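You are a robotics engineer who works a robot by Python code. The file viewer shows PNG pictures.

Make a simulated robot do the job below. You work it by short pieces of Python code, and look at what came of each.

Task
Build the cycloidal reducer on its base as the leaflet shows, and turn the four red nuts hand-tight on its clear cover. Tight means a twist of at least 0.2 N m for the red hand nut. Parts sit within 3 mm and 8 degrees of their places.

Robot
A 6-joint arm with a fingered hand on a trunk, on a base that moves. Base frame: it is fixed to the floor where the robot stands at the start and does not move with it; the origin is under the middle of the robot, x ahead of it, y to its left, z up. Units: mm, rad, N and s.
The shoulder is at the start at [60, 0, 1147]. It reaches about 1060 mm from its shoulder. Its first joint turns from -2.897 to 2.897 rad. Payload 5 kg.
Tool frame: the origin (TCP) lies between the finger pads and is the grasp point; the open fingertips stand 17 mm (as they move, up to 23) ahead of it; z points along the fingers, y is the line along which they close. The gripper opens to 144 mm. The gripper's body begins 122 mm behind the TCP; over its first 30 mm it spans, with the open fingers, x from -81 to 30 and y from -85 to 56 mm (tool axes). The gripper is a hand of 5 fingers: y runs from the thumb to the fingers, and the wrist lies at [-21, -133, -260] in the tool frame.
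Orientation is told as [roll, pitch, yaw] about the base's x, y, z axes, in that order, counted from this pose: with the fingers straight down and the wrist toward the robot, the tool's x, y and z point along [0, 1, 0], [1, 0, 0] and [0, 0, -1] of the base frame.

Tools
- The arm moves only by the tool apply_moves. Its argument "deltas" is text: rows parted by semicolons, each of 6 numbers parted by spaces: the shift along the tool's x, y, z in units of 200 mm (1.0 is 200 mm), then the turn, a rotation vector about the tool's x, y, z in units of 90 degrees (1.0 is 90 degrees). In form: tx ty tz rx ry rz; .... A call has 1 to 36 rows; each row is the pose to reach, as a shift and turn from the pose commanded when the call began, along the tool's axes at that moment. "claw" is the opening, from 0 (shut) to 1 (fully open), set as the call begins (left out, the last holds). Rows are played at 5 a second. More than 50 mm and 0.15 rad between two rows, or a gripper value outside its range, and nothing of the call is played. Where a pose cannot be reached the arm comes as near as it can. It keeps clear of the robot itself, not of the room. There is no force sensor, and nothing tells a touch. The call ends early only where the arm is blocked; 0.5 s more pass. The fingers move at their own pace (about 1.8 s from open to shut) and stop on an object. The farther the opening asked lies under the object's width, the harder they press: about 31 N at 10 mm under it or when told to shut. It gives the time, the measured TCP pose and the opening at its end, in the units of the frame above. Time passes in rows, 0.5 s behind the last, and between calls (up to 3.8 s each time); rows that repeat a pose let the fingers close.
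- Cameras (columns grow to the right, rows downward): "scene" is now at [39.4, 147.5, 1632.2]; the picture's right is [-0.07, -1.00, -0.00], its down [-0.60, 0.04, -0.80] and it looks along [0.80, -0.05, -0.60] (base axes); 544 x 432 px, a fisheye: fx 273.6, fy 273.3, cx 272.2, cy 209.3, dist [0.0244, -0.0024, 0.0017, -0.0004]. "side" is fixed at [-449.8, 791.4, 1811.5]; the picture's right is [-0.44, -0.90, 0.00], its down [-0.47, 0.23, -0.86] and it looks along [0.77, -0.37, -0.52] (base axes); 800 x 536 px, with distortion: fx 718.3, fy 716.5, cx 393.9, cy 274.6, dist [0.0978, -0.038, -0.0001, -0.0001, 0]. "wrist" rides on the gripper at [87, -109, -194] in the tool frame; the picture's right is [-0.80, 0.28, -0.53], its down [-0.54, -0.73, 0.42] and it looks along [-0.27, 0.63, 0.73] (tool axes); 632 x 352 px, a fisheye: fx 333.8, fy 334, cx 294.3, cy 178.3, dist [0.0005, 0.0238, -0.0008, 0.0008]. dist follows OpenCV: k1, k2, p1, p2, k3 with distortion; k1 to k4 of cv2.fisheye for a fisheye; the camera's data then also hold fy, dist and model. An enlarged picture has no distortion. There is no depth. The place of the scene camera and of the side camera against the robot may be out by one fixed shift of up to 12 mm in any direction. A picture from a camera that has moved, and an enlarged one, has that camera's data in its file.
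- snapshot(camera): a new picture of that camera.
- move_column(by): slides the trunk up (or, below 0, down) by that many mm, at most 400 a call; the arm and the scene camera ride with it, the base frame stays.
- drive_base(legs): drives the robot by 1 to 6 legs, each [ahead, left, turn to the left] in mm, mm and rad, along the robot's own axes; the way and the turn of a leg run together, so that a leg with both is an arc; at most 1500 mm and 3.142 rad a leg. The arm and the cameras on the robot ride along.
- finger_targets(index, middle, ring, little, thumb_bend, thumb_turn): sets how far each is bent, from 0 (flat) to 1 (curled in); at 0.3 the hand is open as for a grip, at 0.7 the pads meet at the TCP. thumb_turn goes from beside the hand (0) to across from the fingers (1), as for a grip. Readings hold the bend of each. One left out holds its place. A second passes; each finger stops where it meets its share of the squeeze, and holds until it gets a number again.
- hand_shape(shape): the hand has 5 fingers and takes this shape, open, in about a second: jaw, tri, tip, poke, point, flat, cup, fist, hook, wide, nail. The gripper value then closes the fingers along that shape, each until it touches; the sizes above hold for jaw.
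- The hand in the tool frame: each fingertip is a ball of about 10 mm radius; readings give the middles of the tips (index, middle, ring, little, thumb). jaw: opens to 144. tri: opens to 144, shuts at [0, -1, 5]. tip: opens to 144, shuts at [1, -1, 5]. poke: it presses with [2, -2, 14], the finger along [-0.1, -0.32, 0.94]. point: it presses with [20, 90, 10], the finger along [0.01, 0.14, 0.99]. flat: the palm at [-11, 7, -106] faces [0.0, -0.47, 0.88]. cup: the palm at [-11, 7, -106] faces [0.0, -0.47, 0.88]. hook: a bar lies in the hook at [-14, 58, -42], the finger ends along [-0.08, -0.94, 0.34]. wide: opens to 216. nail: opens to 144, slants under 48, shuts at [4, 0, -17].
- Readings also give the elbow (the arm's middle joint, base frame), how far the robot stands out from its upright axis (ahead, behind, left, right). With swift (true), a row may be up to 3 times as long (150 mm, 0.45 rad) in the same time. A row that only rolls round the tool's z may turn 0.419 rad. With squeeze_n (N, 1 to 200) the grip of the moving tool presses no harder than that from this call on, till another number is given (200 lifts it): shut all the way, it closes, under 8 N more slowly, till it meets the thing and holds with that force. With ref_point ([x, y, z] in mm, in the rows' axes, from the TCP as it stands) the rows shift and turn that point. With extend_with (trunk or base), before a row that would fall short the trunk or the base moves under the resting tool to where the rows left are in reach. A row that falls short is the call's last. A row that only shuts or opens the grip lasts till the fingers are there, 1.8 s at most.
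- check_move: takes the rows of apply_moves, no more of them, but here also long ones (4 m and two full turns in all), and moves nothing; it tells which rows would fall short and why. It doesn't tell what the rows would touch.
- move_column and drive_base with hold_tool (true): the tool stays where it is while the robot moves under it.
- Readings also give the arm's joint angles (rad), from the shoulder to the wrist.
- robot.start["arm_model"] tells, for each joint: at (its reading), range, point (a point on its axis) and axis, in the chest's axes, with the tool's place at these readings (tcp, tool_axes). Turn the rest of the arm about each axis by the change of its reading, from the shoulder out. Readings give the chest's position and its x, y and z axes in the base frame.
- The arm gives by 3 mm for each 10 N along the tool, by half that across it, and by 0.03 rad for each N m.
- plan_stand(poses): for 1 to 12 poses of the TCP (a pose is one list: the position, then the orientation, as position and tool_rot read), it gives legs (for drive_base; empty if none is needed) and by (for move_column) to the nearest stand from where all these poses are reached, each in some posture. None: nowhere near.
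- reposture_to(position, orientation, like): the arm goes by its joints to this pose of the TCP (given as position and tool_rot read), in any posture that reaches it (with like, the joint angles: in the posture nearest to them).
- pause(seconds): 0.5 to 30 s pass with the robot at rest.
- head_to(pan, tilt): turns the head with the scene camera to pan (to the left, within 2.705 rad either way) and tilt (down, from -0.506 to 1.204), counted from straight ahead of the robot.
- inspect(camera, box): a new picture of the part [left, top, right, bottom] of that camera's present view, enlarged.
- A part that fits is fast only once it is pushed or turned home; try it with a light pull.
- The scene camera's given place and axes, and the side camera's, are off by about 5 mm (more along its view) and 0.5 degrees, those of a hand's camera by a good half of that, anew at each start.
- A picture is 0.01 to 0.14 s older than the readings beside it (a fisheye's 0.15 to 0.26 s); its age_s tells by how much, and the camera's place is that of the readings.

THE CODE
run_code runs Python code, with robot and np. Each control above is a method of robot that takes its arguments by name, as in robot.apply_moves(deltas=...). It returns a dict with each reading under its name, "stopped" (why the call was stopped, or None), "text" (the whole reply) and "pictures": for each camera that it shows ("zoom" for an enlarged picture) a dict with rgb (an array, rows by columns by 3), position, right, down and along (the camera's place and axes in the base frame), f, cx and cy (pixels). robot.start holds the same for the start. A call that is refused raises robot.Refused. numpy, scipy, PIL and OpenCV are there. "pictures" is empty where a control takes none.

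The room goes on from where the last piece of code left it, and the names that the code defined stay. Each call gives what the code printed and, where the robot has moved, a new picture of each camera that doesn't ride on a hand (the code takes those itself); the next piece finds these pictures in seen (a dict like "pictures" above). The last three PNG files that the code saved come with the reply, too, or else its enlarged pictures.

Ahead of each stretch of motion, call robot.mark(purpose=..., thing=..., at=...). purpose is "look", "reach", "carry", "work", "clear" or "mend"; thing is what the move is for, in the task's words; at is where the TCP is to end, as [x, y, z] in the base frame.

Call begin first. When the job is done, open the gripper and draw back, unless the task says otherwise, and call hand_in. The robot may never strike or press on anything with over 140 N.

Request:
begin()

```text
The code runs in /workdir/runs/start0.
time_s: 0.0
position: [365.6, -517.7, 1118.6]
tool_rot: [0.001, -0.001, 0.0]
width: 143.8
shape: jaw
bend: [0.3, 0.3, 0.3, 0.3, 0.3, 0.97]
fingertips: [[9.2, 82.0, 4.7], [-16.0, 81.6, 5.5], [-39.1, 83.3, 0.3], [-61.0, 80.0, -25.9], [0.2, -83.5, 2.8]]
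joint angles: [1.262, 0.36, 0.0, 1.511, 0.298, 1.354, -1.894]
elbow: [108.9, -153.6, 1463.1]
trunk travel left (down, up): [-556.0, 34.0]
robot x, y, heading: [-2.2, 0.6, 0.0]
stands out: [473.0, 319.0, 319.0, 607.0]
chest position: [0.8, -1.4, 1146.6]
chest axes: [[1.0, 0.0, -0.0002], [0.0, 1.0, 0.0011], [0.0002, -0.0011, 1.0]]
head pan, tilt: [-0.066, 0.649]
at 0 s; pictures: scene, side
```

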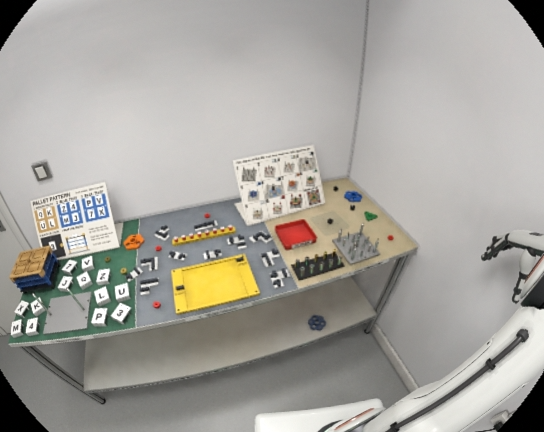

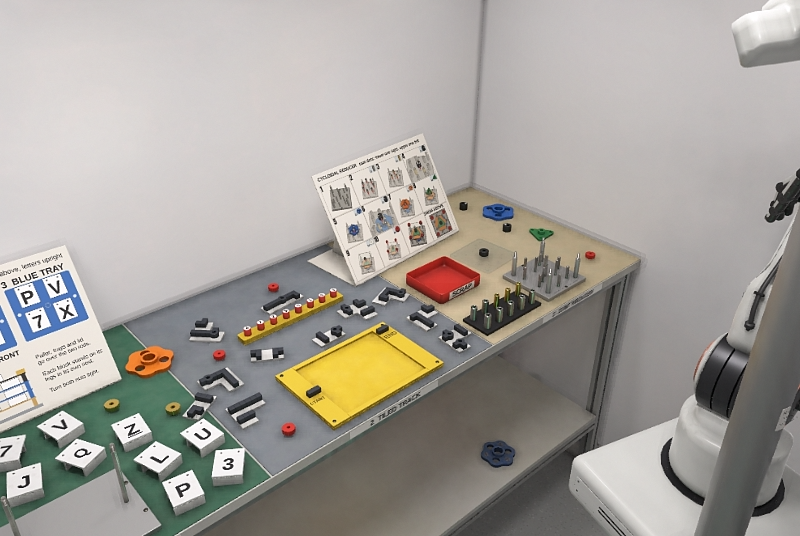

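```python
import json
print({k:v for k,v in robot.start.items() if k not in('pictures','text')})
from PIL import Image
r=robot.inspect(camera='side',box=[305,125,465,290]); print(r['text']); z=r['pictures']['zoom']; print(z['rgb'].shape,{k:v for k,v in z.items() if k!='rgb'})
r=robot.inspect(camera='scene',box=[228,140,328,230])
r=robot.inspect(camera='side',box=[440,180,640,340])
```

```text
{'stopped': None, 'time_s': 0.0, 'position': [365.6, -517.7, 1118.6], 'tool_rot': [0.001, -0.001, 0.0], 'width': 143.8, 'shape': 'jaw', 'bend': [0.3, 0.3, 0.3, 0.3, 0.3, 0.97], 'fingertips': [[9.2, 82.0, 4.7], [-16.0, 81.6, 5.5], [-39.1, 83.3, 0.3], [-61.0, 80.0, -25.9], [0.2, -83.5, 2.8]], 'joint angles': [1.262, 0.36, 0.0, 1.511, 0.298, 1.354, -1.894], 'elbow': [108.9, -153.6, 1463.1], 'trunk travel left (down, up)': [-556.0, 34.0], 'robot x, y, heading': [-2.2, 0.6, 0.0], 'stands out': [473.0, 319.0, 319.0, 607.0], 'chest position': [0.8, -1.4, 1146.6], 'chest axes': [[1.0, 0.0, -0.0002], [0.0, 1.0, 0.0011], [0.0002, -0.0011, 1.0]], 'head pan, tilt': [-0.066, 0.649], 'arm_model': {'at': [1.2617, 0.36041, 0.0, 1.51093, 0.29793, 1.35368, -1.89351], 'range': [[-2.86234, 2.86234], [-1.46608, 2.05949], [0.0, 0.0], [0.03491, 2.56563], [-2.86234, 2.86234], [-2.86234, 2.86234], [-3.00197, 3.00197]], 'point': [[59.8, 1.1, -171.4], [59.7, 1.3, 0.3], [71.1, -34.3, 99.6], [108.7, -152.1, 317.6], [150.4, -282.6, 316.3], [231.5, -536.5, 234.0], [273.6, -536.6, 178.1]], 'axis': [[0.0002, -0.0011, -1.0], [0.9526, 0.3041, -0.0001], [0.0, 0.0, 0.0], [0.9526, 0.3041, -0.0001], [0.2906, -0.9102, -0.295], [0.9567, -0.2749, 0.0953], [0.6019, -0.0014, -0.7986]], 'slides': [False, False, False, False, False, False, False], 'tcp': [364.8, -515.7, -26.2], 'tool_axes': [[0.0005, 1.0, -0.0013], [1.0, -0.0005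, 0.0001], [0.0001, -0.0013, -1.0]]}}
3.26 times; it has an f, cx and cy of its own
(538, 800, 3) {'position': array([-449.8,  791.4, 1811.5]), 'right': array([-0.4358, -0.9001,  0.    ]), 'down': array([-0.466 ,  0.2256, -0.8555]), 'along': array([ 0.77  , -0.3728, -0.5178]), 'f': 2343.8, 'cx': 428.8, 'cy': 487.1, 'age_s': 0.052}
at 0 s; pictures: 002_zoom.png, 003_zoom.png, 004_zoom.png
```

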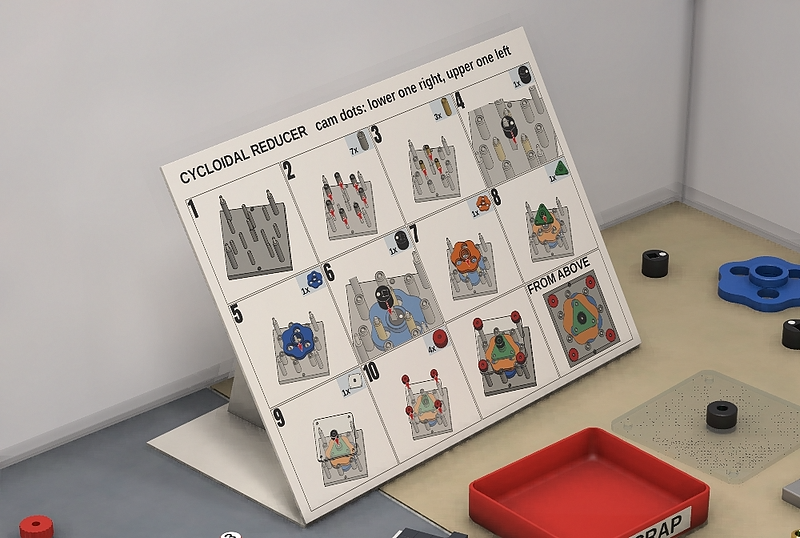

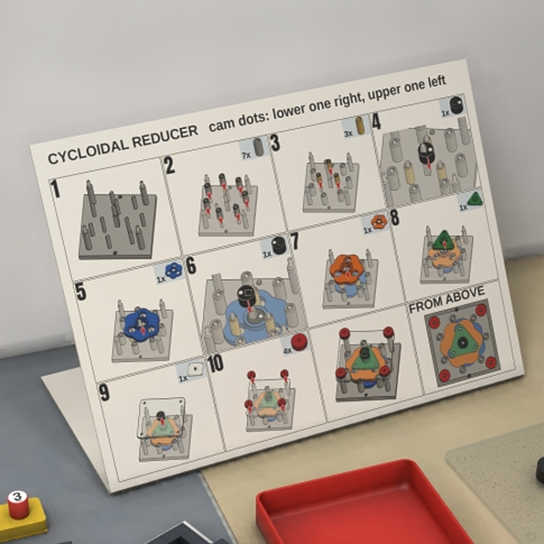

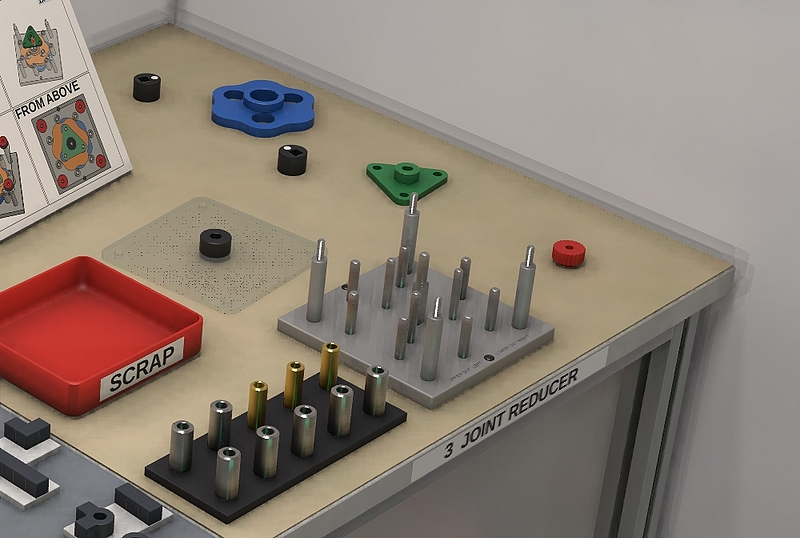

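```python
r=robot.inspect(camera='scene',box=[232,150,282,200]);print(r['text'])
r=robot.inspect(camera='scene',box=[274,144,324,194])
r=robot.inspect(camera='scene',box=[270,175,328,225])
```

```text
7.42 times; it has an f, cx and cy of its own
at 0 s; pictures: 005_zoom.png, 006_zoom.png, 007_zoom.png
```

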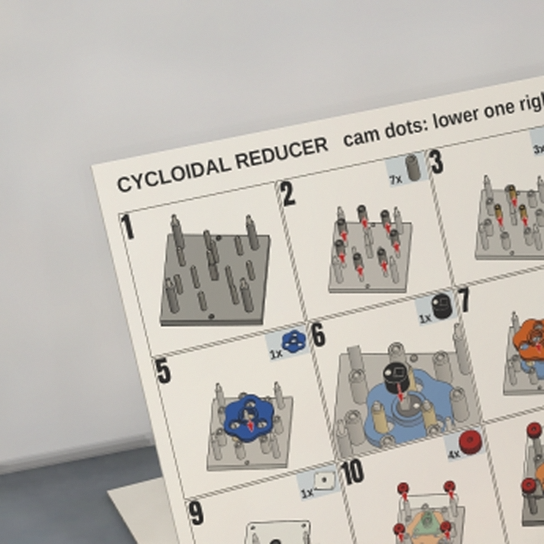

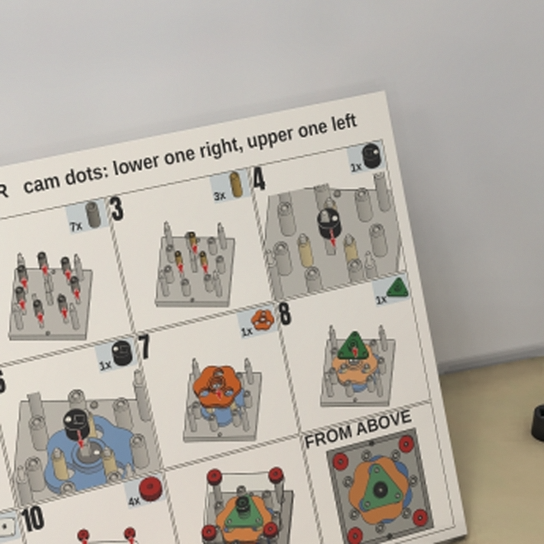

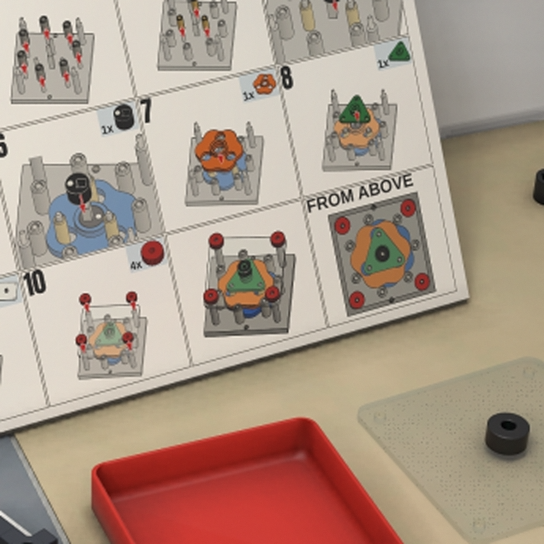

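```python
r=robot.inspect(camera='side',box=[90,270,340,450]);print(r['text'])
r=robot.inspect(camera='side',box=[440,410,560,490])
r=robot.inspect(camera='scene',box=[285,180,420,290])
```

```text
3.00 times; it has an f, cx and cy of its own
at 0 s; pictures: 008_zoom.png, 009_zoom.png, 010_zoom.png
```

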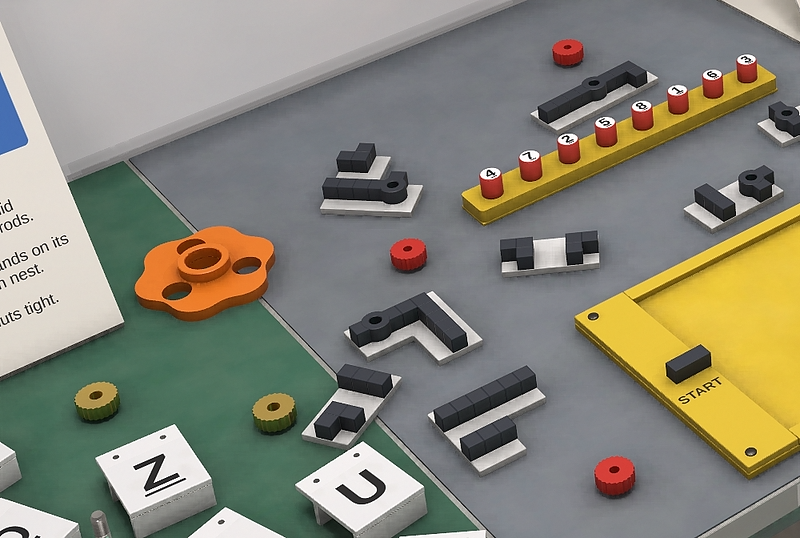

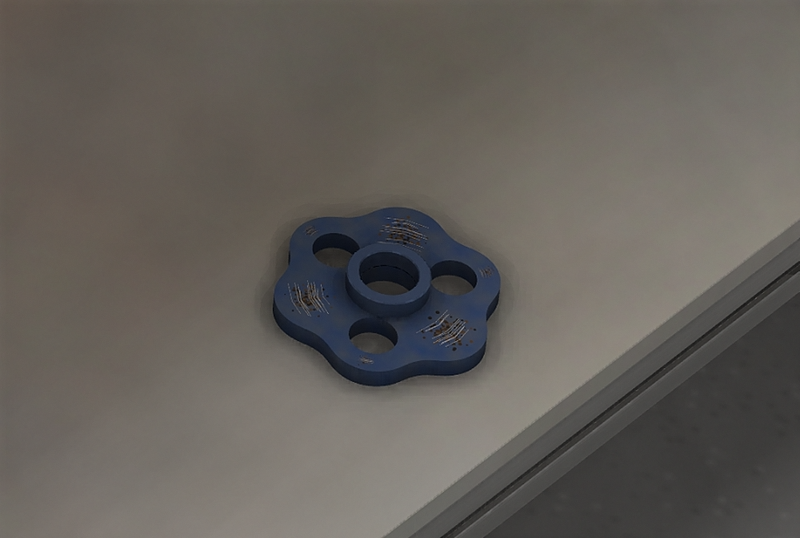

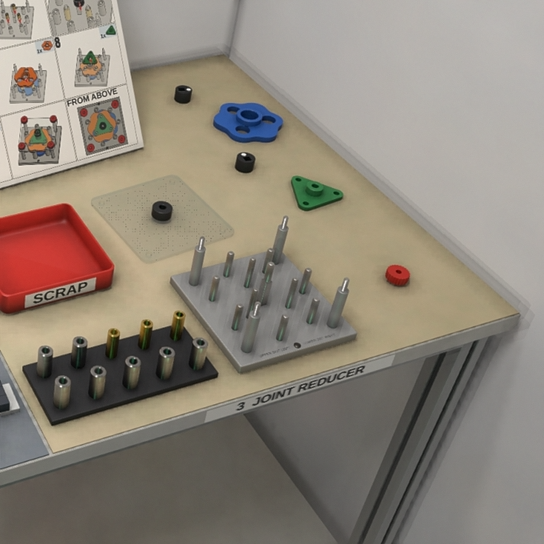

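```python
import numpy as np, cv2
from PIL import Image, ImageDraw
from scipy.spatial.transform import Rotation as Rot
from scipy.optimize import least_squares
np.set_printoptions(precision=2,suppress=True,linewidth=150)
for c,p in robot.start['pictures'].items(): print(c,{k:v for k,v in p.items() if k!='rgb'})
def zoom(cam,box):
    return robot.inspect(camera=cam,box=[int(b) for b in box])['pictures']['zoom']
zs=zoom('side',[490,230,600,310]); print({k:v for k,v in zs.items() if k!='rgb'})
zc=zoom('scene',[328,218,384,268]); print({k:v for k,v in zc.items() if k!='rgb'})
w=robot.snapshot(camera='wrist')['pictures']['wrist']; print({k:v for k,v in w.items() if k!='rgb'})
```

```text
scene {'position': array([  39.4,  147.5, 1632.2]), 'right': array([-0.07, -1.  , -0.  ]), 'down': array([-0.6 ,  0.04, -0.8 ]), 'along': array([ 0.8 , -0.05, -0.6 ]), 'f': 273.6, 'cx': 272.2, 'cy': 209.3, 'fy': 273.3, 'dist': array([ 0.02, -0.  ,  0.  , -0.  ]), 'model': 'fisheye', 'age_s': 0.166}
wrist {'position': array([ 256.5, -431.9, 1311.6]), 'right': array([ 0.28, -0.8 ,  0.53]), 'down': array([-0.73, -0.54, -0.42]), 'along': array([ 0.63, -0.27, -0.73]), 'f': 333.8, 'cx': 294.3, 'cy': 178.3, 'fy': 334.0, 'dist': array([ 0.  ,  0.02, -0.  ,  0.  ]), 'model': 'fisheye', 'age_s': 0.203}
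side {'position': array([-449.8,  791.4, 1811.5]), 'right': array([-0.44, -0.9 ,  0.  ]), 'down': array([-0.47,  0.23, -0.86]), 'along': array([ 0.77, -0.37, -0.52]), 'f': 718.3, 'cx': 393.9, 'cy': 274.6, 'fy': 716.5, 'dist': array([ 0.1 , -0.04, -0.  , -0.  ,  0.  ]), 'model': 'radial', 'age_s': 0.052}
{'position': array([-449.8,  791.4, 1811.5]), 'right': array([-0.44, -0.9 ,  0.  ]), 'down': array([-0.47,  0.23, -0.86]), 'along': array([ 0.77, -0.37, -0.52]), 'f': 4825.0, 'cx': -609.2, 'cy': 299.4, 'age_s': 0.052}
{'position': array([  39.4,  147.5, 1632.2]), 'right': array([-0.07, -1.  , -0.  ]), 'down': array([-0.6 ,  0.04, -0.8 ]), 'along': array([ 0.8 , -0.05, -0.6 ]), 'f': 2029.4, 'cx': -382.0, 'cy': 5.5, 'age_s': 0.166}
{'position': array([ 256.5, -431.9, 1311.6]), 'right': array([ 0.28, -0.8 ,  0.53]), 'down': array([-0.73, -0.54, -0.42]), 'along': array([ 0.63, -0.27, -0.73]), 'f': 333.8, 'cx': 294.3, 'cy': 178.3, 'fy': 334.0, 'dist': array([ 0.  ,  0.02, -0.  ,  0.  ]), 'model': 'fisheye', 'age_s': 0.203}
at 0 s; pictures: 011_zoom.png, 012_zoom.png
```

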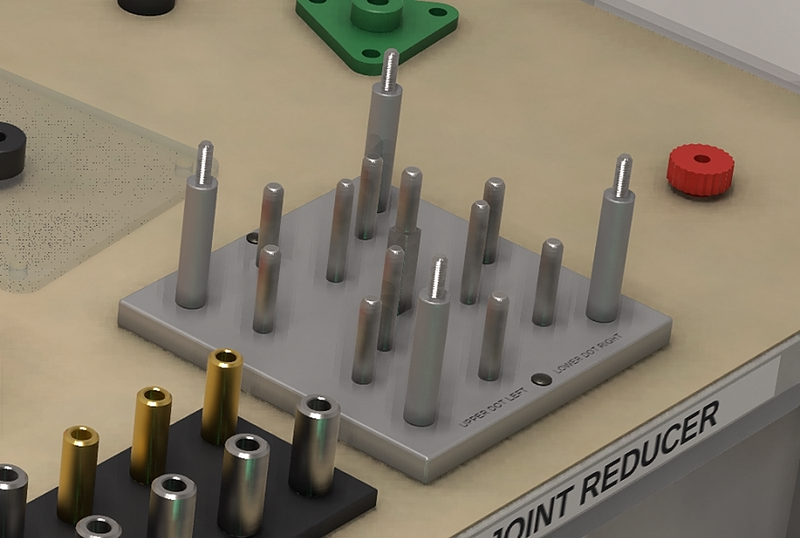

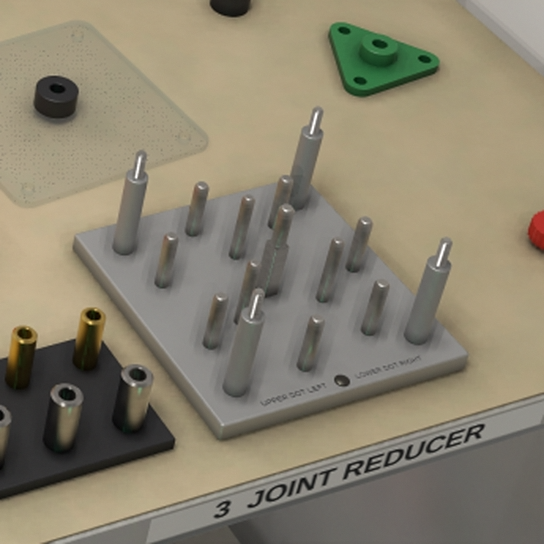

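```python
def ray(p,u,v):
    if 'model' in p and p.get('model')=='fisheye':
        K=np.array([[p['f'],0,p['cx']],[0,p['fy'],p['cy']],[0,0,1.]])
        x,y=cv2.fisheye.undistortPoints(np.array([[[u,v]]],float),K,np.array(p['dist'],float))[0,0]
    elif 'model' in p:
        K=np.array([[p['f'],0,p['cx']],[0,p['fy'],p['cy']],[0,0,1.]])
        x,y=cv2.undistortPoints(np.array([[[u,v]]],float),K,np.array(p['dist'],float))[0,0]
    else:
        x,y=(u-p['cx'])/p['f'],(v-p['cy'])/p['f']
    d=x*np.array(p['right'])+y*np.array(p['down'])+np.array(p['along'])
    return np.array(p['position'],float),d/np.linalg.norm(d)
def proj(p,P):
    P=np.atleast_2d(np.array(P,float))-np.array(p['position'])
    Q=P@np.array([p['right'],p['down'],p['along']]).T
    if p.get('model')=='fisheye':
        r=np.hypot(Q[:,0],Q[:,1]);th=np.arctan2(r,Q[:,2]);k=p['dist']
        td=th*(1+k[0]*th**2+k[1]*th**4+k[2]*th**6+k[3]*th**8)
        s=td/np.maximum(r,1e-9)
        o=np.c_[p['cx']+p['f']*Q[:,0]*s,p['cy']+p['fy']*Q[:,1]*s]
    elif 'model' in p:
        K=np.array([[p['f'],0,p['cx']],[0,p['fy'],p['cy']],[0,0,1.]])
        o=cv2.projectPoints(Q,np.zeros(3),np.zeros(3),K,np.array(p['dist'],float))[0][:,0]
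    else:
        o=np.c_[p['cx']+p['f']*Q[:,0]/Q[:,2],p['cy']+p['f']*Q[:,1]/Q[:,2]]
    return o if len(o)>1 else o[0]
def tri(*obs):
    A=np.zeros((3,3));b=np.zeros(3);rs=[]
    for p,(u,v) in obs:
        o,d=ray(p,u,v);M=np.eye(3)-np.outer(d,d);A+=M;b+=M@o;rs.append((o,M))
    X=np.linalg.solve(A,b)
    return X,[round(float(np.linalg.norm(M@(X-o))),1) for o,M in rs]
def onz(p,u,v,z):
    o,d=ray(p,u,v);return o+d*(z-o[2])/d[2]
pairs={'BL':((205,142),(140,152)),'BR':((391,50),(317,108)),'FR':((625,155),(446,239)),'FL':((440,257),(258,290)),'cBL':((119,301),(74,238)),'cFL':((428,460),(221,427)),'cFR':((671,319),(467,357)),'scr':((541,380),(342,381)),'shaft':((411,170),(285,208)),'brass':((226,357),(93,314)),'steel':((318,404),(137,374)),'green':((372,53),(359,81))}
for k,(a,b) in pairs.items(): print(k,*tri((zs,a),(zc,b)))
print(np.array(zs['right']).tolist(),np.array(zc['right']).tolist())
```

```text
BL [ 847.68 -184.39  911.46] [6.4, 6.4]
BR [ 877.17 -291.72  911.68] [6.5, 6.5]
FR [ 767.56 -319.77  914.13] [6.3, 6.3]
FL [ 740.5  -214.41  911.33] [5.8, 5.8]
cBL [ 856.92 -159.37  841.77] [7.5, 7.5]
cFL [ 712.17 -198.45  844.03] [6.5, 6.5]
cFR [ 748.56 -339.22  846.85] [7.3, 7.3]
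scr [ 738.9  -270.28  843.75] [6.8, 6.8]
shaft [ 807.25 -251.69  903.6 ] [6.5, 6.5]
brass [ 767.26 -143.52  872.24] [6.0, 6.0]
steel [ 723.98 -154.22  873.56] [6.4, 6.4]
green [ 986.55 -371.34  838.13] [7.3, 7.3]
[-0.4358, -0.9001, 0.0] [-0.0658, -0.9978, -0.0011]
at 0 s; pictures: none, as the robot has not moved
```

```python
zs2=zoom('side',[445,185,565,265]); zc2=zoom('scene',[322,180,378,230])
zs3=zoom('side',[445,275,565,355])
```

```text
at 0 s; pictures: 014_zoom.png, 015_zoom.png, 016_zoom.png
```

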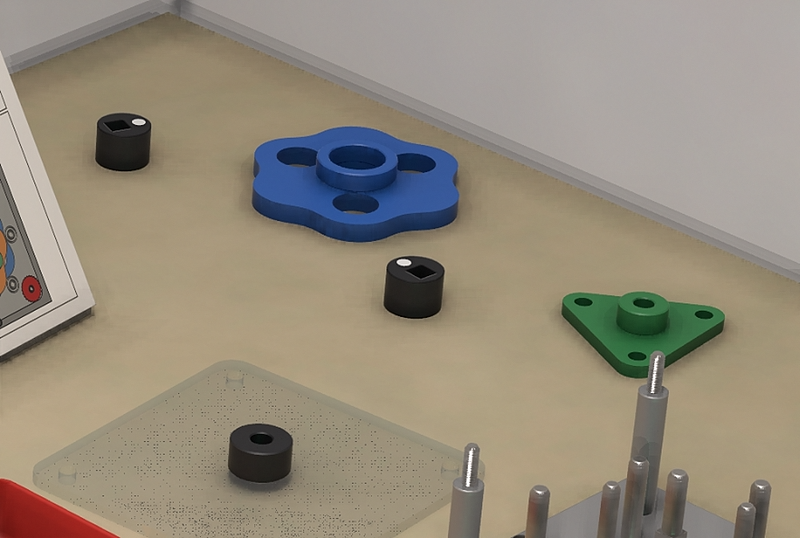

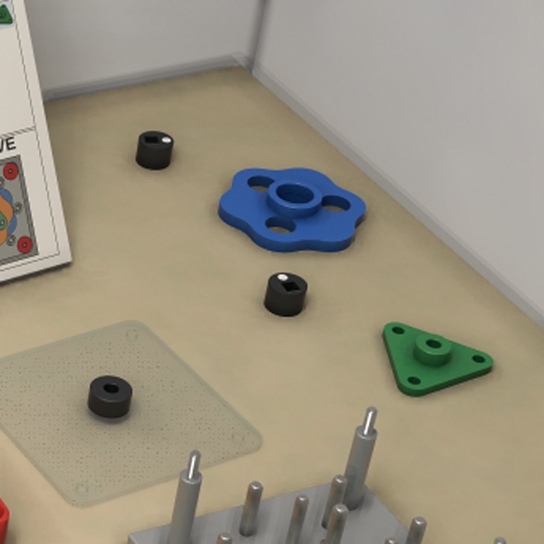

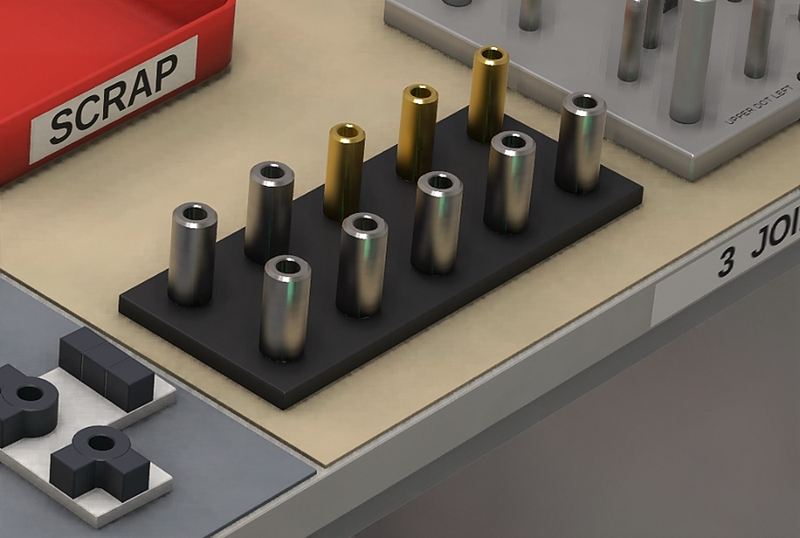

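```python
zc3=zoom('scene',[290,238,346,288]); zc4=zoom('scene',[115,205,225,315]); zs4=zoom('side',[110,270,350,450])
```

```text
at 0 s; pictures: 017_zoom.png, 018_zoom.png, 019_zoom.png
```

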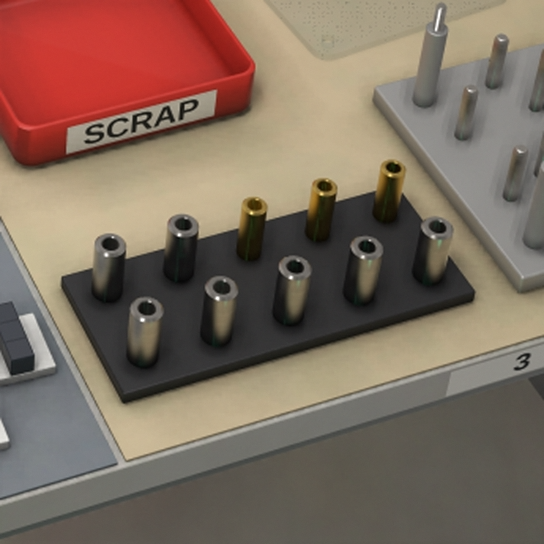

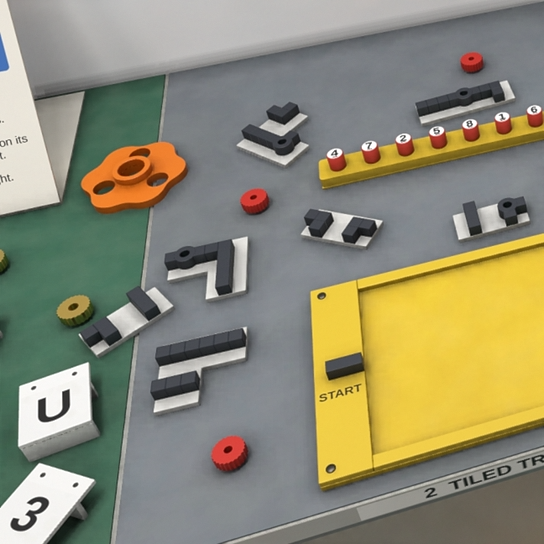

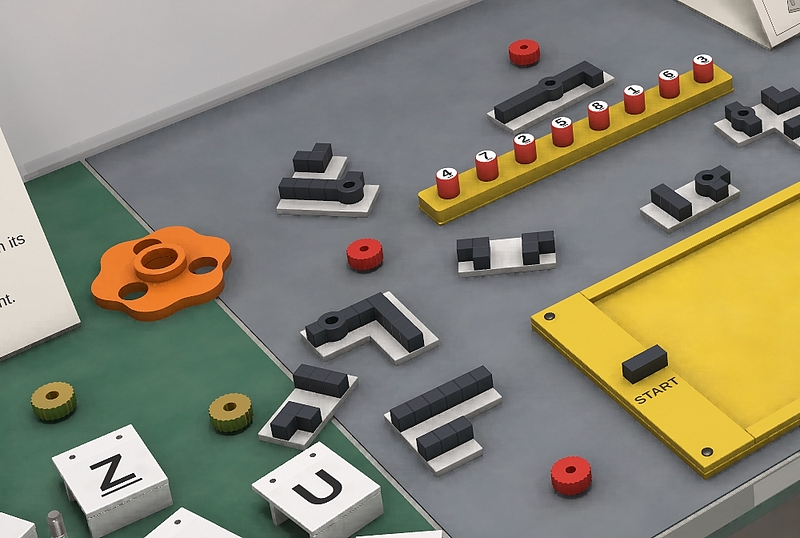

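```python
O={}
for k,(a,b) in pairs.items(): O[k]=((zs,a),(zc,b))
for k,(a,b) in {'cam1dot':((138.5,122),(166,140)),'cam2dot':((403.5,262.5),(283,277.5)),'bluehub':((357,156),(293,194)),'greenhub':((644,303),(433,344)),'g1':((583,301.5),(398,330.5)),'g2':((704,314.5),(479,359)),'g3':((637,356),(414,381)),'knob':((261,438.5),(111,388))}.items(): O[k]=((zs2,a),(zc2,b))
for k,(a,b) in {'S1':((288,265.5),(147,307)),'S2':((365,222.5),(221,286)),'S3':((441,181),(295,265.5)),'S4':((514,140.5),(367,246)),'S5':((585,102),(438,227)),'S6':((195,213),(110,243)),'S7':((272,171),(182.5,223.5)),'B1':((347,131.5),(254.5,205)),'B2':((420.5,92),(324.5,186)),'B3':((492,54),(393.5,167)),'mat':((327,466),(126,459)),'rackFL':((283,395),(125,393)),'rackFR':((643,186),(474,287)),'rackBL':((119,296),(62,279))}.items(): O[k]=((zs3,a),(zc3,b))
for k,(a,b) in {'N1':((524.5,47),(472,58.5)),'N2':((364.5,248.5),(255.5,197)),'N3':((571,468.5),(229,450)),'orhub':((160,256),(132,166)),'ys1':((550,316.5),(322,296)),'ys2':((707.5,452),(331,468.5)),'gold':((231,407),(75,307))}.items(): O[k]=((zs4,a),(zc4,b))
def adj(p,x):
    q=dict(p);R=Rot.from_rotvec(x[3:6]).as_matrix()
    q['position']=np.array(p['position'])+x[:3]
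    for k in('right','down','along'): q[k]=R@np.array(p[k])
    return q
def res(x):
    r=[];P={}
    for k,((p1,a),(p2,b)) in O.items():
        q1,q2=adj(p1,x[:6]),adj(p2,x[6:]);X,_=tri((q1,a),(q2,b));P[k]=X
        r+=list((proj(q1,X)-a)/1.)+list((proj(q2,X)-b)/1.)
    for g in (['N1','N2','N3'],['BL','BR','FR','FL'],['S%d'%i for i in range(1,8)],['g1','g2','g3'],['cam1dot','cam2dot'],['ys1','ys2']):
        z=np.array([P[k][2] for k in g]);r+=list((z-z.mean())/0.7)
    r+=list(x[:3]/8)+list(x[3:6]/0.007)+list(x[6:9]/8)+list(x[9:]/0.007)
    res.P=P
    return np.array(r)
s=least_squares(res,np.zeros(12),x_scale=[1,1,1,.001,.001,.001]*2);print(s.x[:3],s.x[3:6]*1000,s.x[6:9],s.x[9:]*1000,np.sqrt(np.mean(s.fun**2)))
res(s.x);P0=dict(res.P);xs0=s.x.copy()
for k,v in P0.items(): print(k,v)
```

```text
[ 0.94 -1.8   4.31] [ 2.37  4.34 -1.33] [-0.93  1.81 -4.33] [ 4.02 -8.94  1.12] 0.4983430311570795
BL [ 840.4  -177.7   916.89]
BR [ 869.66 -284.13  916.8 ]
FR [ 763.13 -313.67  917.01]
FL [ 735.52 -208.45  915.18]
cBL [ 851.6  -153.69  846.27]
cFL [ 709.43 -193.68  846.43]
cFR [ 747.14 -335.02  847.4 ]
scr [ 736.5  -265.52  845.5 ]
shaft [ 801.51 -245.21  907.79]
brass [ 762.41 -138.03  876.46]
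steel [ 720.04 -149.08  877.02]
green [ 979.56 -363.69  842.86]
cam1dot [1249.33 -279.36  852.43]
cam2dot [1080.8  -312.35  851.14]
bluehub [1170.88 -346.61  855.08]
greenhub [1004.17 -383.44  851.49]
g1 [1033.28 -373.95  840.49]
g2 [1001.58 -414.4   839.94]
g3 [ 982.73 -365.92  840.34]
knob [ 974.5  -173.3   852.38]
S1 [678.54   2.6  877.21]
S2 [688.31 -34.81 877.95]
S3 [698.72 -73.12 877.85]
S4 [ 708.93 -111.02  877.84]
S5 [ 719.94 -149.52  876.82]
S6 [720.05  14.46 877.23]
S7 [729.95 -23.19 877.84]
B1 [740.75 -61.55 877.05]
B2 [750.98 -99.5  877.31]
B3 [ 762.13 -138.01  876.74]
mat [624.8   17.97 833.63]
rackFL [658.96  13.93 839.05]
rackFR [ 709.6  -171.05  841.27]
rackBL [731.28  35.83 840.97]
N1 [1058.62  394.22  847.83]
N2 [845.98 584.22 846.72]
N3 [558.25 523.24 848.62]
orhub [892.96 721.03 853.83]
ys1 [712.51 486.67 846.6 ]
ys2 [536.96 438.39 846.64]
gold [714.1  707.16 847.86]
at 0 s; pictures: none, as the robot has not moved
```

```python
za=zoom('side',[530,130,800,536]); zb=zoom('scene',[240,200,544,432]); 
Image.fromarray(w['rgb']).save('w0.png'); Image.fromarray(za['rgb']).save('a.png'); Image.fromarray(zb['rgb']).save('b.png')
```

```text
at 0 s; pictures: w0.png, a.png, b.png
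```

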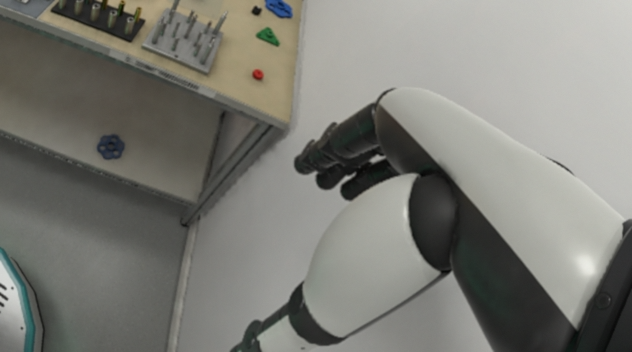

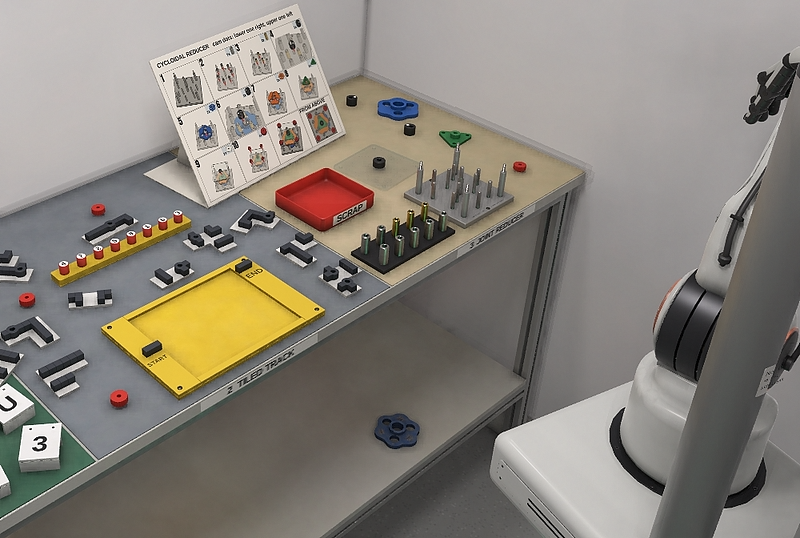

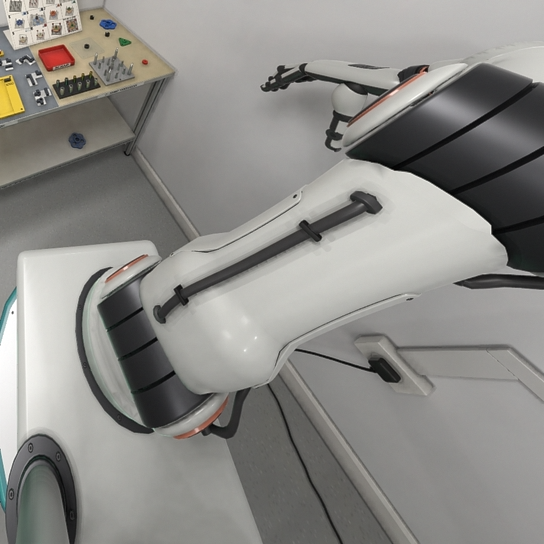

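```python
A_=lambda p:adj(p,xs0[:6]); B_=lambda p:adj(p,xs0[6:])
e1=onz(A_(za),584,176,831); e2=onz(A_(za),97,464,833); e3=onz(A_(za),362,76,833); e4=onz(A_(za),392,287,833)
print(e1,e2,e3,e4)
d=(e2-e1)[:2];TH=np.arctan2(-d[0],d[1]);print(np.degrees(TH))
U=np.array([np.cos(TH),np.sin(TH),0]);V=np.array([-np.sin(TH),np.cos(TH),0])
uv=lambda P:np.array([np.dot(P[:2],U[:2]),np.dot(P[:2],V[:2])])
P0['N4']=onz(A_(zs),702,158,846)
P0['base']=(P0['BL']+P0['BR']+P0['FR']+P0['FL'])/4
for k,v in dict(e1=e1,e2=e2,e3=e3,e4=e4).items(): print(k,uv(v))
for k in ['base','N1','N2','N3','N4','orhub','cam1dot','cam2dot','bluehub','greenhub','knob','S1','S5','S6','B3']: print(k,P0[k],uv(P0[k]))
# leaflet corners
zl=zoom('side',[305,125,465,290]); zl2=zoom('scene',[228,140,328,230])
for a,b in [((162,166),(31,146)),((523,27),(464,59)),((642,346),(524,375)),((305,524),(111,493))]:
    X,e=tri((A_(zl),a),(B_(zl2),b));print('leaf',X,uv(X),e)
print('platform',tri((A_(za),(497,437)),(B_(zb),(20,252))))
print('floorwall',uv(onz(B_(zb),130,153,0)),uv(onz(B_(zb),365,540,0)),uv(onz(B_(zb),275,375,0)))
AM=robot.start['arm_model']
q0=np.array(AM['at']);PT=np.array(AM['point']);AX=np.array(AM['axis']);RNG=np.array(AM['range'])
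T0=np.array(AM['tcp']);R0=np.array(AM['tool_axes']).T
def fk(q):
    R=np.eye(3);t=np.zeros(3);pts=[]
    for i in range(7):
        pts.append(R@PT[i]+t)
        if i==2: continue
        Ri=Rot.from_rotvec(AX[i]/np.linalg.norm(AX[i])*(q[i]-q0[i])).as_matrix()
        t=R@(PT[i]-Ri@PT[i])+t;R=R@Ri
    return R@T0+t,R@R0,pts
RB=np.array([[0,1,0],[1,0,0],[0,0,-1.]]).T
def Rrpy(r): return Rot.from_euler('xyz',r).as_matrix()@RB
IDX=[0,1,3,4,5,6]
def ik(p,R,qi):
    def f(x):
        q=np.zeros(7);q[IDX]=x;pp,RR,_=fk(q)
        return np.r_[pp-p,200*Rot.from_matrix(RR@R.T).as_rotvec()]
    s=least_squares(f,np.clip(np.array(qi)[IDX],RNG[IDX,0]+1e-3,RNG[IDX,1]-1e-3),bounds=(RNG[IDX,0],RNG[IDX,1]))
    q=np.zeros(7);q[IDX]=s.x;return q,np.linalg.norm(s.fun)
for dist in (400,500,600,700):
    qq,e=ik(np.array([60+dist,0,-280.]),Rrpy([0,0,0]),[0,.4,0,1.8,0,1,-1.6]);print(dist,qq,e)
    for sg in (1,-1):
        q=qq.copy();out=[]
        for a in range(20,200,20):
            q,e=ik(np.array([60+dist,0,-280.]),Rrpy([0,0,sg*np.radians(a)]),q)
            if e>1:break
            out.append((sg*a,q.copy()))
        print('   ',out[-1] if out else None)
```

```text
[ 768.08 -531.54  831.  ] [462.89 588.28 833.  ] [1375.2  -376.41  833.  ] [621.87  19.85 833.  ]
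15.244880955492059
e1 [ 601.29 -714.8 ]
e2 [601.29 445.86]
e3 [1227.83 -724.77]
e4 [ 605.21 -144.37]
base [ 802.18 -245.99  916.47] [ 709.27 -448.26]
N1 [1058.62  394.22  847.83] [1125.03  101.98]
N2 [845.98 584.22 846.72] [969.83 341.21]
N3 [558.25 523.24 848.62] [676.19 358.04]
N4 [ 843.18 -427.27  846.  ] [ 701.16 -633.94]
orhub [892.96 721.03 853.83] [1051.13  460.85]
cam1dot [1249.33 -279.36  852.43] [1131.91 -598.04]
cam2dot [1080.8  -312.35  851.14] [ 960.64 -585.55]
bluehub [1170.88 -346.61  855.08] [1038.54 -642.29]
greenhub [1004.17 -383.44  851.49] [ 868.01 -633.99]
knob [ 974.5  -173.3   852.38] [ 894.64 -423.44]
S1 [678.54   2.6  877.21] [ 655.34 -175.91]
S5 [ 719.94 -149.52  876.82] [ 655.29 -333.57]
S6 [720.05  14.46 877.23] [ 698.52 -175.38]
B3 [ 762.13 -138.01  876.74] [ 699.02 -333.55]
leaf [1118.84  253.32 1094.98] [1146.08  -49.79] [0.1, 0.1]
leaf [1258.99 -130.41 1096.9 ] [1180.4  -456.87] [0.4, 0.4]
leaf [1126.3  -185.48  835.94] [1037.89 -475.11] [1.0, 1.0]
leaf [981.11 202.36 837.69] [999.79 -62.74] [0.2, 0.2]
platform (array([166.6 , 176.77, 972.46]), [0.4, 0.4])
floorwall [ 649.08 -741.06] [-551.11 -675.64] [-272.69 -729.2 ]
400 [ 0.09  0.15  0.    2.57 -0.35 -0.18  0.36] 17.34632941574036
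    None
    None
500 [ 0.06  0.3   0.    2.36 -0.18 -0.2   0.22] 2.0842444365672822e-13
    (180, array([-0.03,  0.84,  0.  ,  1.41, -2.53, -1.87,  0.62]))
    (-100, array([-0.26,  0.59,  0.  ,  1.86,  2.84, -1.29, -0.34]))
600 [ 0.05  0.49  0.    2.04  2.44  0.05 -2.5 ] 2.8607711667737466e-13
    (120, array([ 0.15,  1.01,  0.  ,  1.09, -0.07,  1.8 , -2.96]))
    (-80, array([-0.22,  0.69,  0.  ,  1.68,  2.65, -1.16, -0.67]))
700 [ 0.04  0.69  0.    1.69  0.17  0.14 -0.27] 4.3705136678513764e-13
    (100, array([ 0.17,  1.29,  0.  ,  0.56,  0.01,  1.87, -2.61]))
    (-120, array([-0.17,  1.32,  0.  ,  0.51, -1.24,  2.15,  1.54]))
at 0 s; pictures: 022_zoom.png, 023_zoom.png
```

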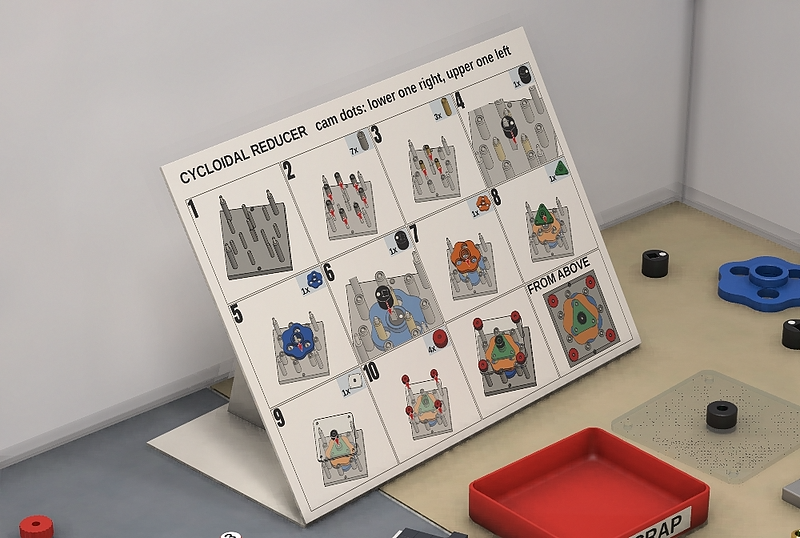

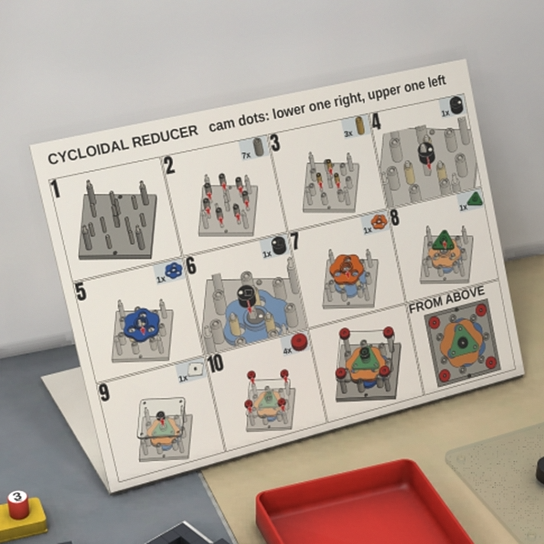

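```python
def W(u,v,z): return U*u+V*v+np.array([0,0,z])
def ikw(u,v,z,psi,st,qi):
    # st=(u,v,chest z, heading rel. bench)
    c,s_=np.cos(st[3]),np.sin(st[3]);du,dv=u-st[0],v-st[1]
    return ik(np.array([c*du+s_*dv,-s_*du+c*dv,z-st[2]]),Rrpy([0,0,np.radians(psi)-st[3]]),qi)
for cz in (1000,900):
    st=(240,-300,cz,0);print('chest',cz)
    q=q0.copy();pa=np.array([365,-517,-28.]);pb=np.array([430,0,100.])
    for t in np.linspace(0,1,12):
        q,e=ik(pa+(pb-pa)*t,Rrpy([0,0,0]),q)
    print(q,e);qf=q.copy()
    for nm,(u,v,z) in dict(S1=(655,-176,875),S5=(655,-333,875),base=(709,-448,880),cam1=(1132,-598,850),blue=(1038,-642,850)).items():
        q,e=ikw(u,v,z,0,st,qf);o=[]
        print(nm,0,q,round(e,1))
        for sg in (1,-1):
            qq=q.copy()
            for a in range(15,181,15):
                q2,e=ikw(u,v,z,sg*a,st,qq)
                if e>1:break
                qq=q2;la=sg*a
            print('    ',la,qq)
```

```text
chest 1000
[ 0.1  -0.61  0.    2.16 -0.23  1.11 -0.42] 4.510205576916803e-13
S1 0 [-0.43 -0.4   0.    2.57 -0.71  0.56  0.73] 10.3
Traceback (most recent call last):
  File "code11", line 22, in <module>
    print('    ',la,qq)
                 ^^
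NameError: name 'la' is not defined
at 0 s; pictures: none, as the robot has not moved
```

```python
for st in ((240,-300,900,0),(200,-300,900,0),(200,-300,850,0)):
    print('stand',st)
    for nm,(u,v,z) in dict(S1=(655,-176,875),S5=(655,-333,875),base=(709,-448,880),cam1=(1132,-598,850),blue=(1038,-642,850)).items():
        q,e=ikw(u,v,z,0,st,[0,0,0,2,0,.7,0]);o=[]
        print(nm,0,q,round(e,1))
        for sg in (1,-1):
            qq=q.copy();la=0
            for a in range(15,181,15):
                q2,e=ikw(u,v,z,sg*a,st,qq)
                if e>1:break
                qq=q2;la=sg*a
            print('    ',la,qq)
```

```text
stand (240, -300, 900, 0)
S1 0 [-0.43 -0.58  0.    2.44 -0.61  0.83  0.44] 0.0
     135 [-0.09  0.09  0.    1.86 -0.18  2.   -3.  ]
     -180 [-0.29  0.2   0.    1.71 -0.69  2.34  2.55]
S5 0 [ 0.25 -0.63  0.    2.48  0.03  0.79 -0.59] 0.0
     105 [ 0.37  0.02  0.    1.94 -0.13  1.95 -2.93]
     -180 [ 0.03  0.15  0.    1.78 -0.89  2.35  2.24]
base 0 [ 0.55 -0.32  0.    2.25  0.3   0.82 -1.08] 0.0
     90 [ 0.58  0.22  0.    1.69 -0.13  1.98 -2.88]
     -180 [ 0.23  0.34  0.    1.53 -1.1   2.45  1.96]
cam1 0 [ 0.43  1.2   0.    0.21 -0.07  1.28 -0.82] 16.6
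     0 [ 0.43  1.2   0.    0.21 -0.07  1.28 -0.82]
     0 [ 0.43  1.2   0.    0.21 -0.07  1.28 -0.82]
blue 0 [ 0.54  0.86  0.    0.78  0.08  1.13 -0.98] 0.0
     15 [ 0.57  1.05  0.    0.45  0.08  1.44 -1.32]
     -75 [ 0.31  0.93  0.    0.66 -0.98  1.44  0.69]
stand (200, -300, 900, 0)
S1 0 [-0.37 -0.45  0.    2.36 -0.56  0.75  0.4 ] 0.0
     120 [-0.04  0.13  0.    1.81 -0.04  1.88 -2.77]
     -180 [-0.27  0.31  0.    1.57 -0.75  2.4   2.49]
S5 0 [ 0.21 -0.49  0.    2.39  0.03  0.72 -0.53] 0.0
     105 [ 0.34  0.12  0.    1.82 -0.11  1.95 -2.9 ]
     -180 [ 0.03  0.26  0.    1.65 -0.93  2.41  2.2 ]
base 0 [ 0.5  -0.21  0.    2.16  0.28  0.78 -1.  ] 0.0
     90 [ 0.54  0.31  0.    1.56 -0.12  1.99 -2.84]
     -180 [ 0.22  0.45  0.    1.37 -1.17  2.56  1.88]
cam1 0 [ 0.41  1.22  0.    0.21 -0.04  1.15 -0.76] 37.0
     0 [ 0.41  1.22  0.    0.21 -0.04  1.15 -0.76]
     0 [ 0.41  1.22  0.    0.21 -0.04  1.15 -0.76]
blue 0 [ 0.51  1.19  0.    0.21 -0.07  1.4  -0.95] 1.2
     0 [ 0.51  1.19  0.    0.21 -0.07  1.4  -0.95]
     0 [ 0.51  1.19  0.    0.21 -0.07  1.4  -0.95]
stand (200, -300, 850, 0)
S1 0 [-0.37 -0.48  0.    2.26 -0.55  0.9   0.29] 0.0
     120 [-0.04  0.1   0.    1.72 -0.11  2.02 -2.78]
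     -180 [-0.27  0.29  0.    1.48 -0.93  2.65  2.32]
S5 0 [ 0.21 -0.52  0.    2.29 -0.04  0.87 -0.53] 0.0
     105 [ 0.34  0.09  0.    1.73 -0.19  2.1  -2.92]
     -180 [ 0.03  0.23  0.    1.56 -1.13  2.66  2.  ]
base 0 [ 0.5  -0.25  0.    2.06  0.18  0.91 -0.95] 0.0
     90 [ 0.54  0.29  0.    1.47 -0.19  2.14 -2.86]
     -165 [ 0.16  0.38  0.    1.34 -1.41  2.68  1.54]
cam1 0 [ 0.41  1.16  0.    0.21 -0.05  1.17 -0.75] 44.8
     0 [ 0.41  1.16  0.    0.21 -0.05  1.17 -0.75]
     0 [ 0.41  1.16  0.    0.21 -0.05  1.17 -0.75]
blue 0 [ 0.51  1.12  0.    0.21 -0.09  1.43 -0.94] 9.7
     0 [ 0.51  1.12  0.    0.21 -0.09  1.43 -0.94]
     -15 [ 0.47  1.12  0.    0.21 -0.26  1.4  -0.62]
at 0 s; pictures: none, as the robot has not moved
```

```python
from scipy.spatial.transform import Slerp
class S: pass
def upd(r):
    S.r=r;S.p=np.array(r['position'],float);S.R=Rrpy(r['tool_rot']);return r
def sync(): S.cp=S.p.copy();S.cR=S.R.copy()
upd(robot.start);sync()
def Rpsi(psi,tilt=(0,0)):
    # psi: yaw against the bench in degrees; tilt: small turn about tool x,y in degrees
    return Rrpy([0,0,TH+np.radians(psi)])@Rot.from_rotvec(np.radians([tilt[0],tilt[1],0])).as_matrix()
def psi_of(R): return np.degrees(np.arctan2(R[1,1],R[0,1])-TH)
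def rows_txt(poses):
    out=[]
    for p,R in poses:
        t=S.cR.T@(np.array(p)-S.cp)/200;rv=Rot.from_matrix(S.cR.T@R).as_rotvec()/(np.pi/2)
        out.append(' '.join('%.6f'%x for x in np.r_[t,rv]))
    return '; '.join(out)
def path(wps,step=40,rstep=0.125,blend=25,ease=True):
    # polyline from the commanded pose through wps, corners rounded, eased ends
    P=[S.cp]+[np.array(w[0],float) for w in wps];Rs=[S.cR]+[w[1] for w in wps]
    L=[max(np.linalg.norm(P[i+1]-P[i])/step,Rot.from_matrix(Rs[i].T@Rs[i+1]).magnitude()/rstep,1e-3) for i in range(len(wps))]
    s=np.r_[0,np.cumsum(L)];sl=Slerp(s,Rot.from_matrix(np.array(Rs)));P=np.array(P)
    pos=lambda x:np.array([np.interp(x,s,P[:,k]) for k in range(3)])
    T=s[-1]
    if ease and T>1:
        n=int(np.ceil(T+1.5));v=np.minimum(1,np.minimum((np.arange(n)+.9)/2.2,(n-np.arange(n)-.4)/2.4));x=np.cumsum(v);x=x/x[-1]*T
    else:
        n=int(np.ceil(T));x=np.arange(1,n+1)/n*T
    out=[]
    for xi in x:
        xi=min(xi,T);b=min(blend/step,xi,T-xi)
        p=np.mean([pos(xi+b*k) for k in np.linspace(-1,1,9)],0) if len(wps)>1 else pos(xi)
        out.append((p,sl([xi]).as_matrix()[0]))
    return out
def show(r=None):
    r=r or S.r
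    print('t',r['time_s'],'uvz',np.r_[uv(S.p),S.p[2]],'psi %.2f'%psi_of(S.R),'rp',np.degrees(r['tool_rot'][:2]),'err',S.p-S.cp,'w',r['width'],'stop',r['stopped'],'q',r['joint angles'],'chest',r['chest position'])
def play(poses,quiet=False,**kw):
    while poses:
        part,poses=poses[:36],poses[36:]
        r=upd(robot.apply_moves(deltas=rows_txt(part),**kw));S.cp,S.cR=np.array(part[-1][0],float),part[-1][1]
        if r['stopped']: print('STOPPED',r['text']);break
    if not quiet: show()
    return r
def go(*wps,step=40,rstep=0.125,blend=25,ease=True,**kw): return play(path(list(wps),step,rstep,blend,ease),**kw)
def chk(poses): print(robot.check_move(deltas=rows_txt(poses[:36]))['text'])
tgt=np.array([445,-110,1247.])
ps=path([(tgt,Rrpy([0,0,0]))]);print(len(ps));chk(ps)
```

```text
13
would fall short: row 11, 12, 13 (row 11: the arm would meet the robot's body; short by 23.0 mm and 0.0 rad; another posture of the arm reaches the last pose; with extend_with the robot looks for a place from which the rows are in reach)
fingertips at the last pose, as now bent (base frame): [[526.0, -100.0, 1242.0], [527.0, -125.0, 1241.0], [528.0, -148.0, 1247.0], [525.0, -170.0, 1273.0], [362.0, -109.0, 1245.0]]
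at 0 s; pictures: scene, side
```

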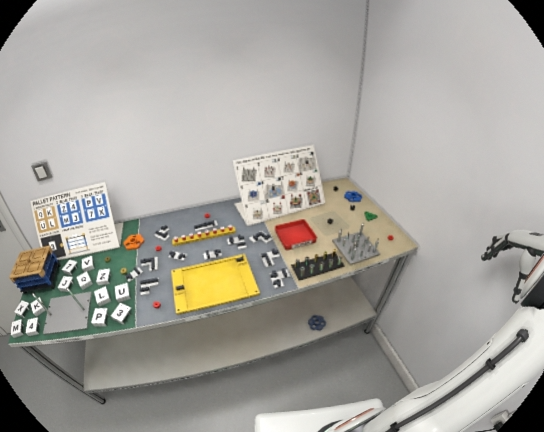

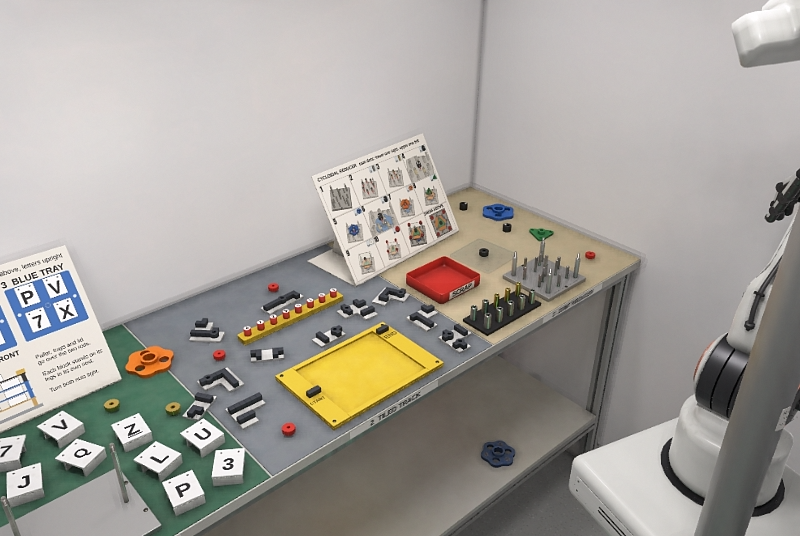

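```python
def chk1(p,R,via=None):
    ps=([via] if via else [])+[(p,R)]
    t=robot.check_move(deltas=rows_txt(ps))['text'].split('\n')[0];return t[:130]
via=(np.array([620,-200,1150.]),Rrpy([0,0,0]))
for dz in (-20,-70,80):
  for x,y in ((410,0),(410,150),(450,0),(450,150),(450,-120),(490,0),(490,-120),(490,150),(530,-120)):
    p=np.array([x,y,1147.+dz]);q,e=ik(p-[0,0,1147],Rrpy([0,0,0]),[0,0,0,2,0,.7,0])
    print(dz,x,y,q[:2],chk1(p,Rrpy([0,0,0]),via))
```

```text
-20 410 0 [ 0.1  -0.67] every row is in reach
-20 410 150 [-0.53 -0.55] every row is in reach
-20 450 0 [ 0.09 -0.53] every row is in reach
-20 450 150 [-0.46 -0.44] every row is in reach
-20 450 -120 [ 0.51 -0.41] every row is in reach
-20 490 0 [ 0.08 -0.4 ] every row is in reach
-20 490 -120 [ 0.45 -0.3 ] every row is in reach
-20 490 150 [-0.4  -0.32] every row is in reach
-20 530 -120 [ 0.4  -0.19] every row is in reach
-70 410 0 [ 0.1  -0.61] would fall short: row 2 (row 2: joint 3 at its end (1 is at the shoulder); short by 10.0 mm and 0.0 rad; the last pose is in reach
-70 410 150 [-0.53 -0.5 ] every row is in reach
-70 450 0 [ 0.09 -0.48] every row is in reach
-70 450 150 [-0.46 -0.38] every row is in reach
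-70 450 -120 [ 0.51 -0.36] every row is in reach
-70 490 0 [ 0.08 -0.35] every row is in reach
-70 490 -120 [ 0.45 -0.25] every row is in reach
-70 490 150 [-0.41 -0.27] every row is in reach
-70 530 -120 [ 0.4  -0.14] every row is in reach
80 410 0 [ 0.1  -0.68] would fall short: row 2 (row 2: the arm would meet the robot's body; short by 4.0 mm and 0.0 rad; the last pose is in reach with t
80 410 150 [-0.53 -0.58] every row is in reach
80 450 0 [ 0.09 -0.56] every row is in reach
80 450 150 [-0.46 -0.47] every row is in reach
80 450 -120 [ 0.51 -0.45] every row is in reach
80 490 0 [ 0.08 -0.44] every row is in reach
80 490 -120 [ 0.45 -0.34] every row is in reach
80 490 150 [-0.4  -0.36] every row is in reach
80 530 -120 [ 0.4  -0.24] every row is in reach
at 0 s; pictures: scene, side
```

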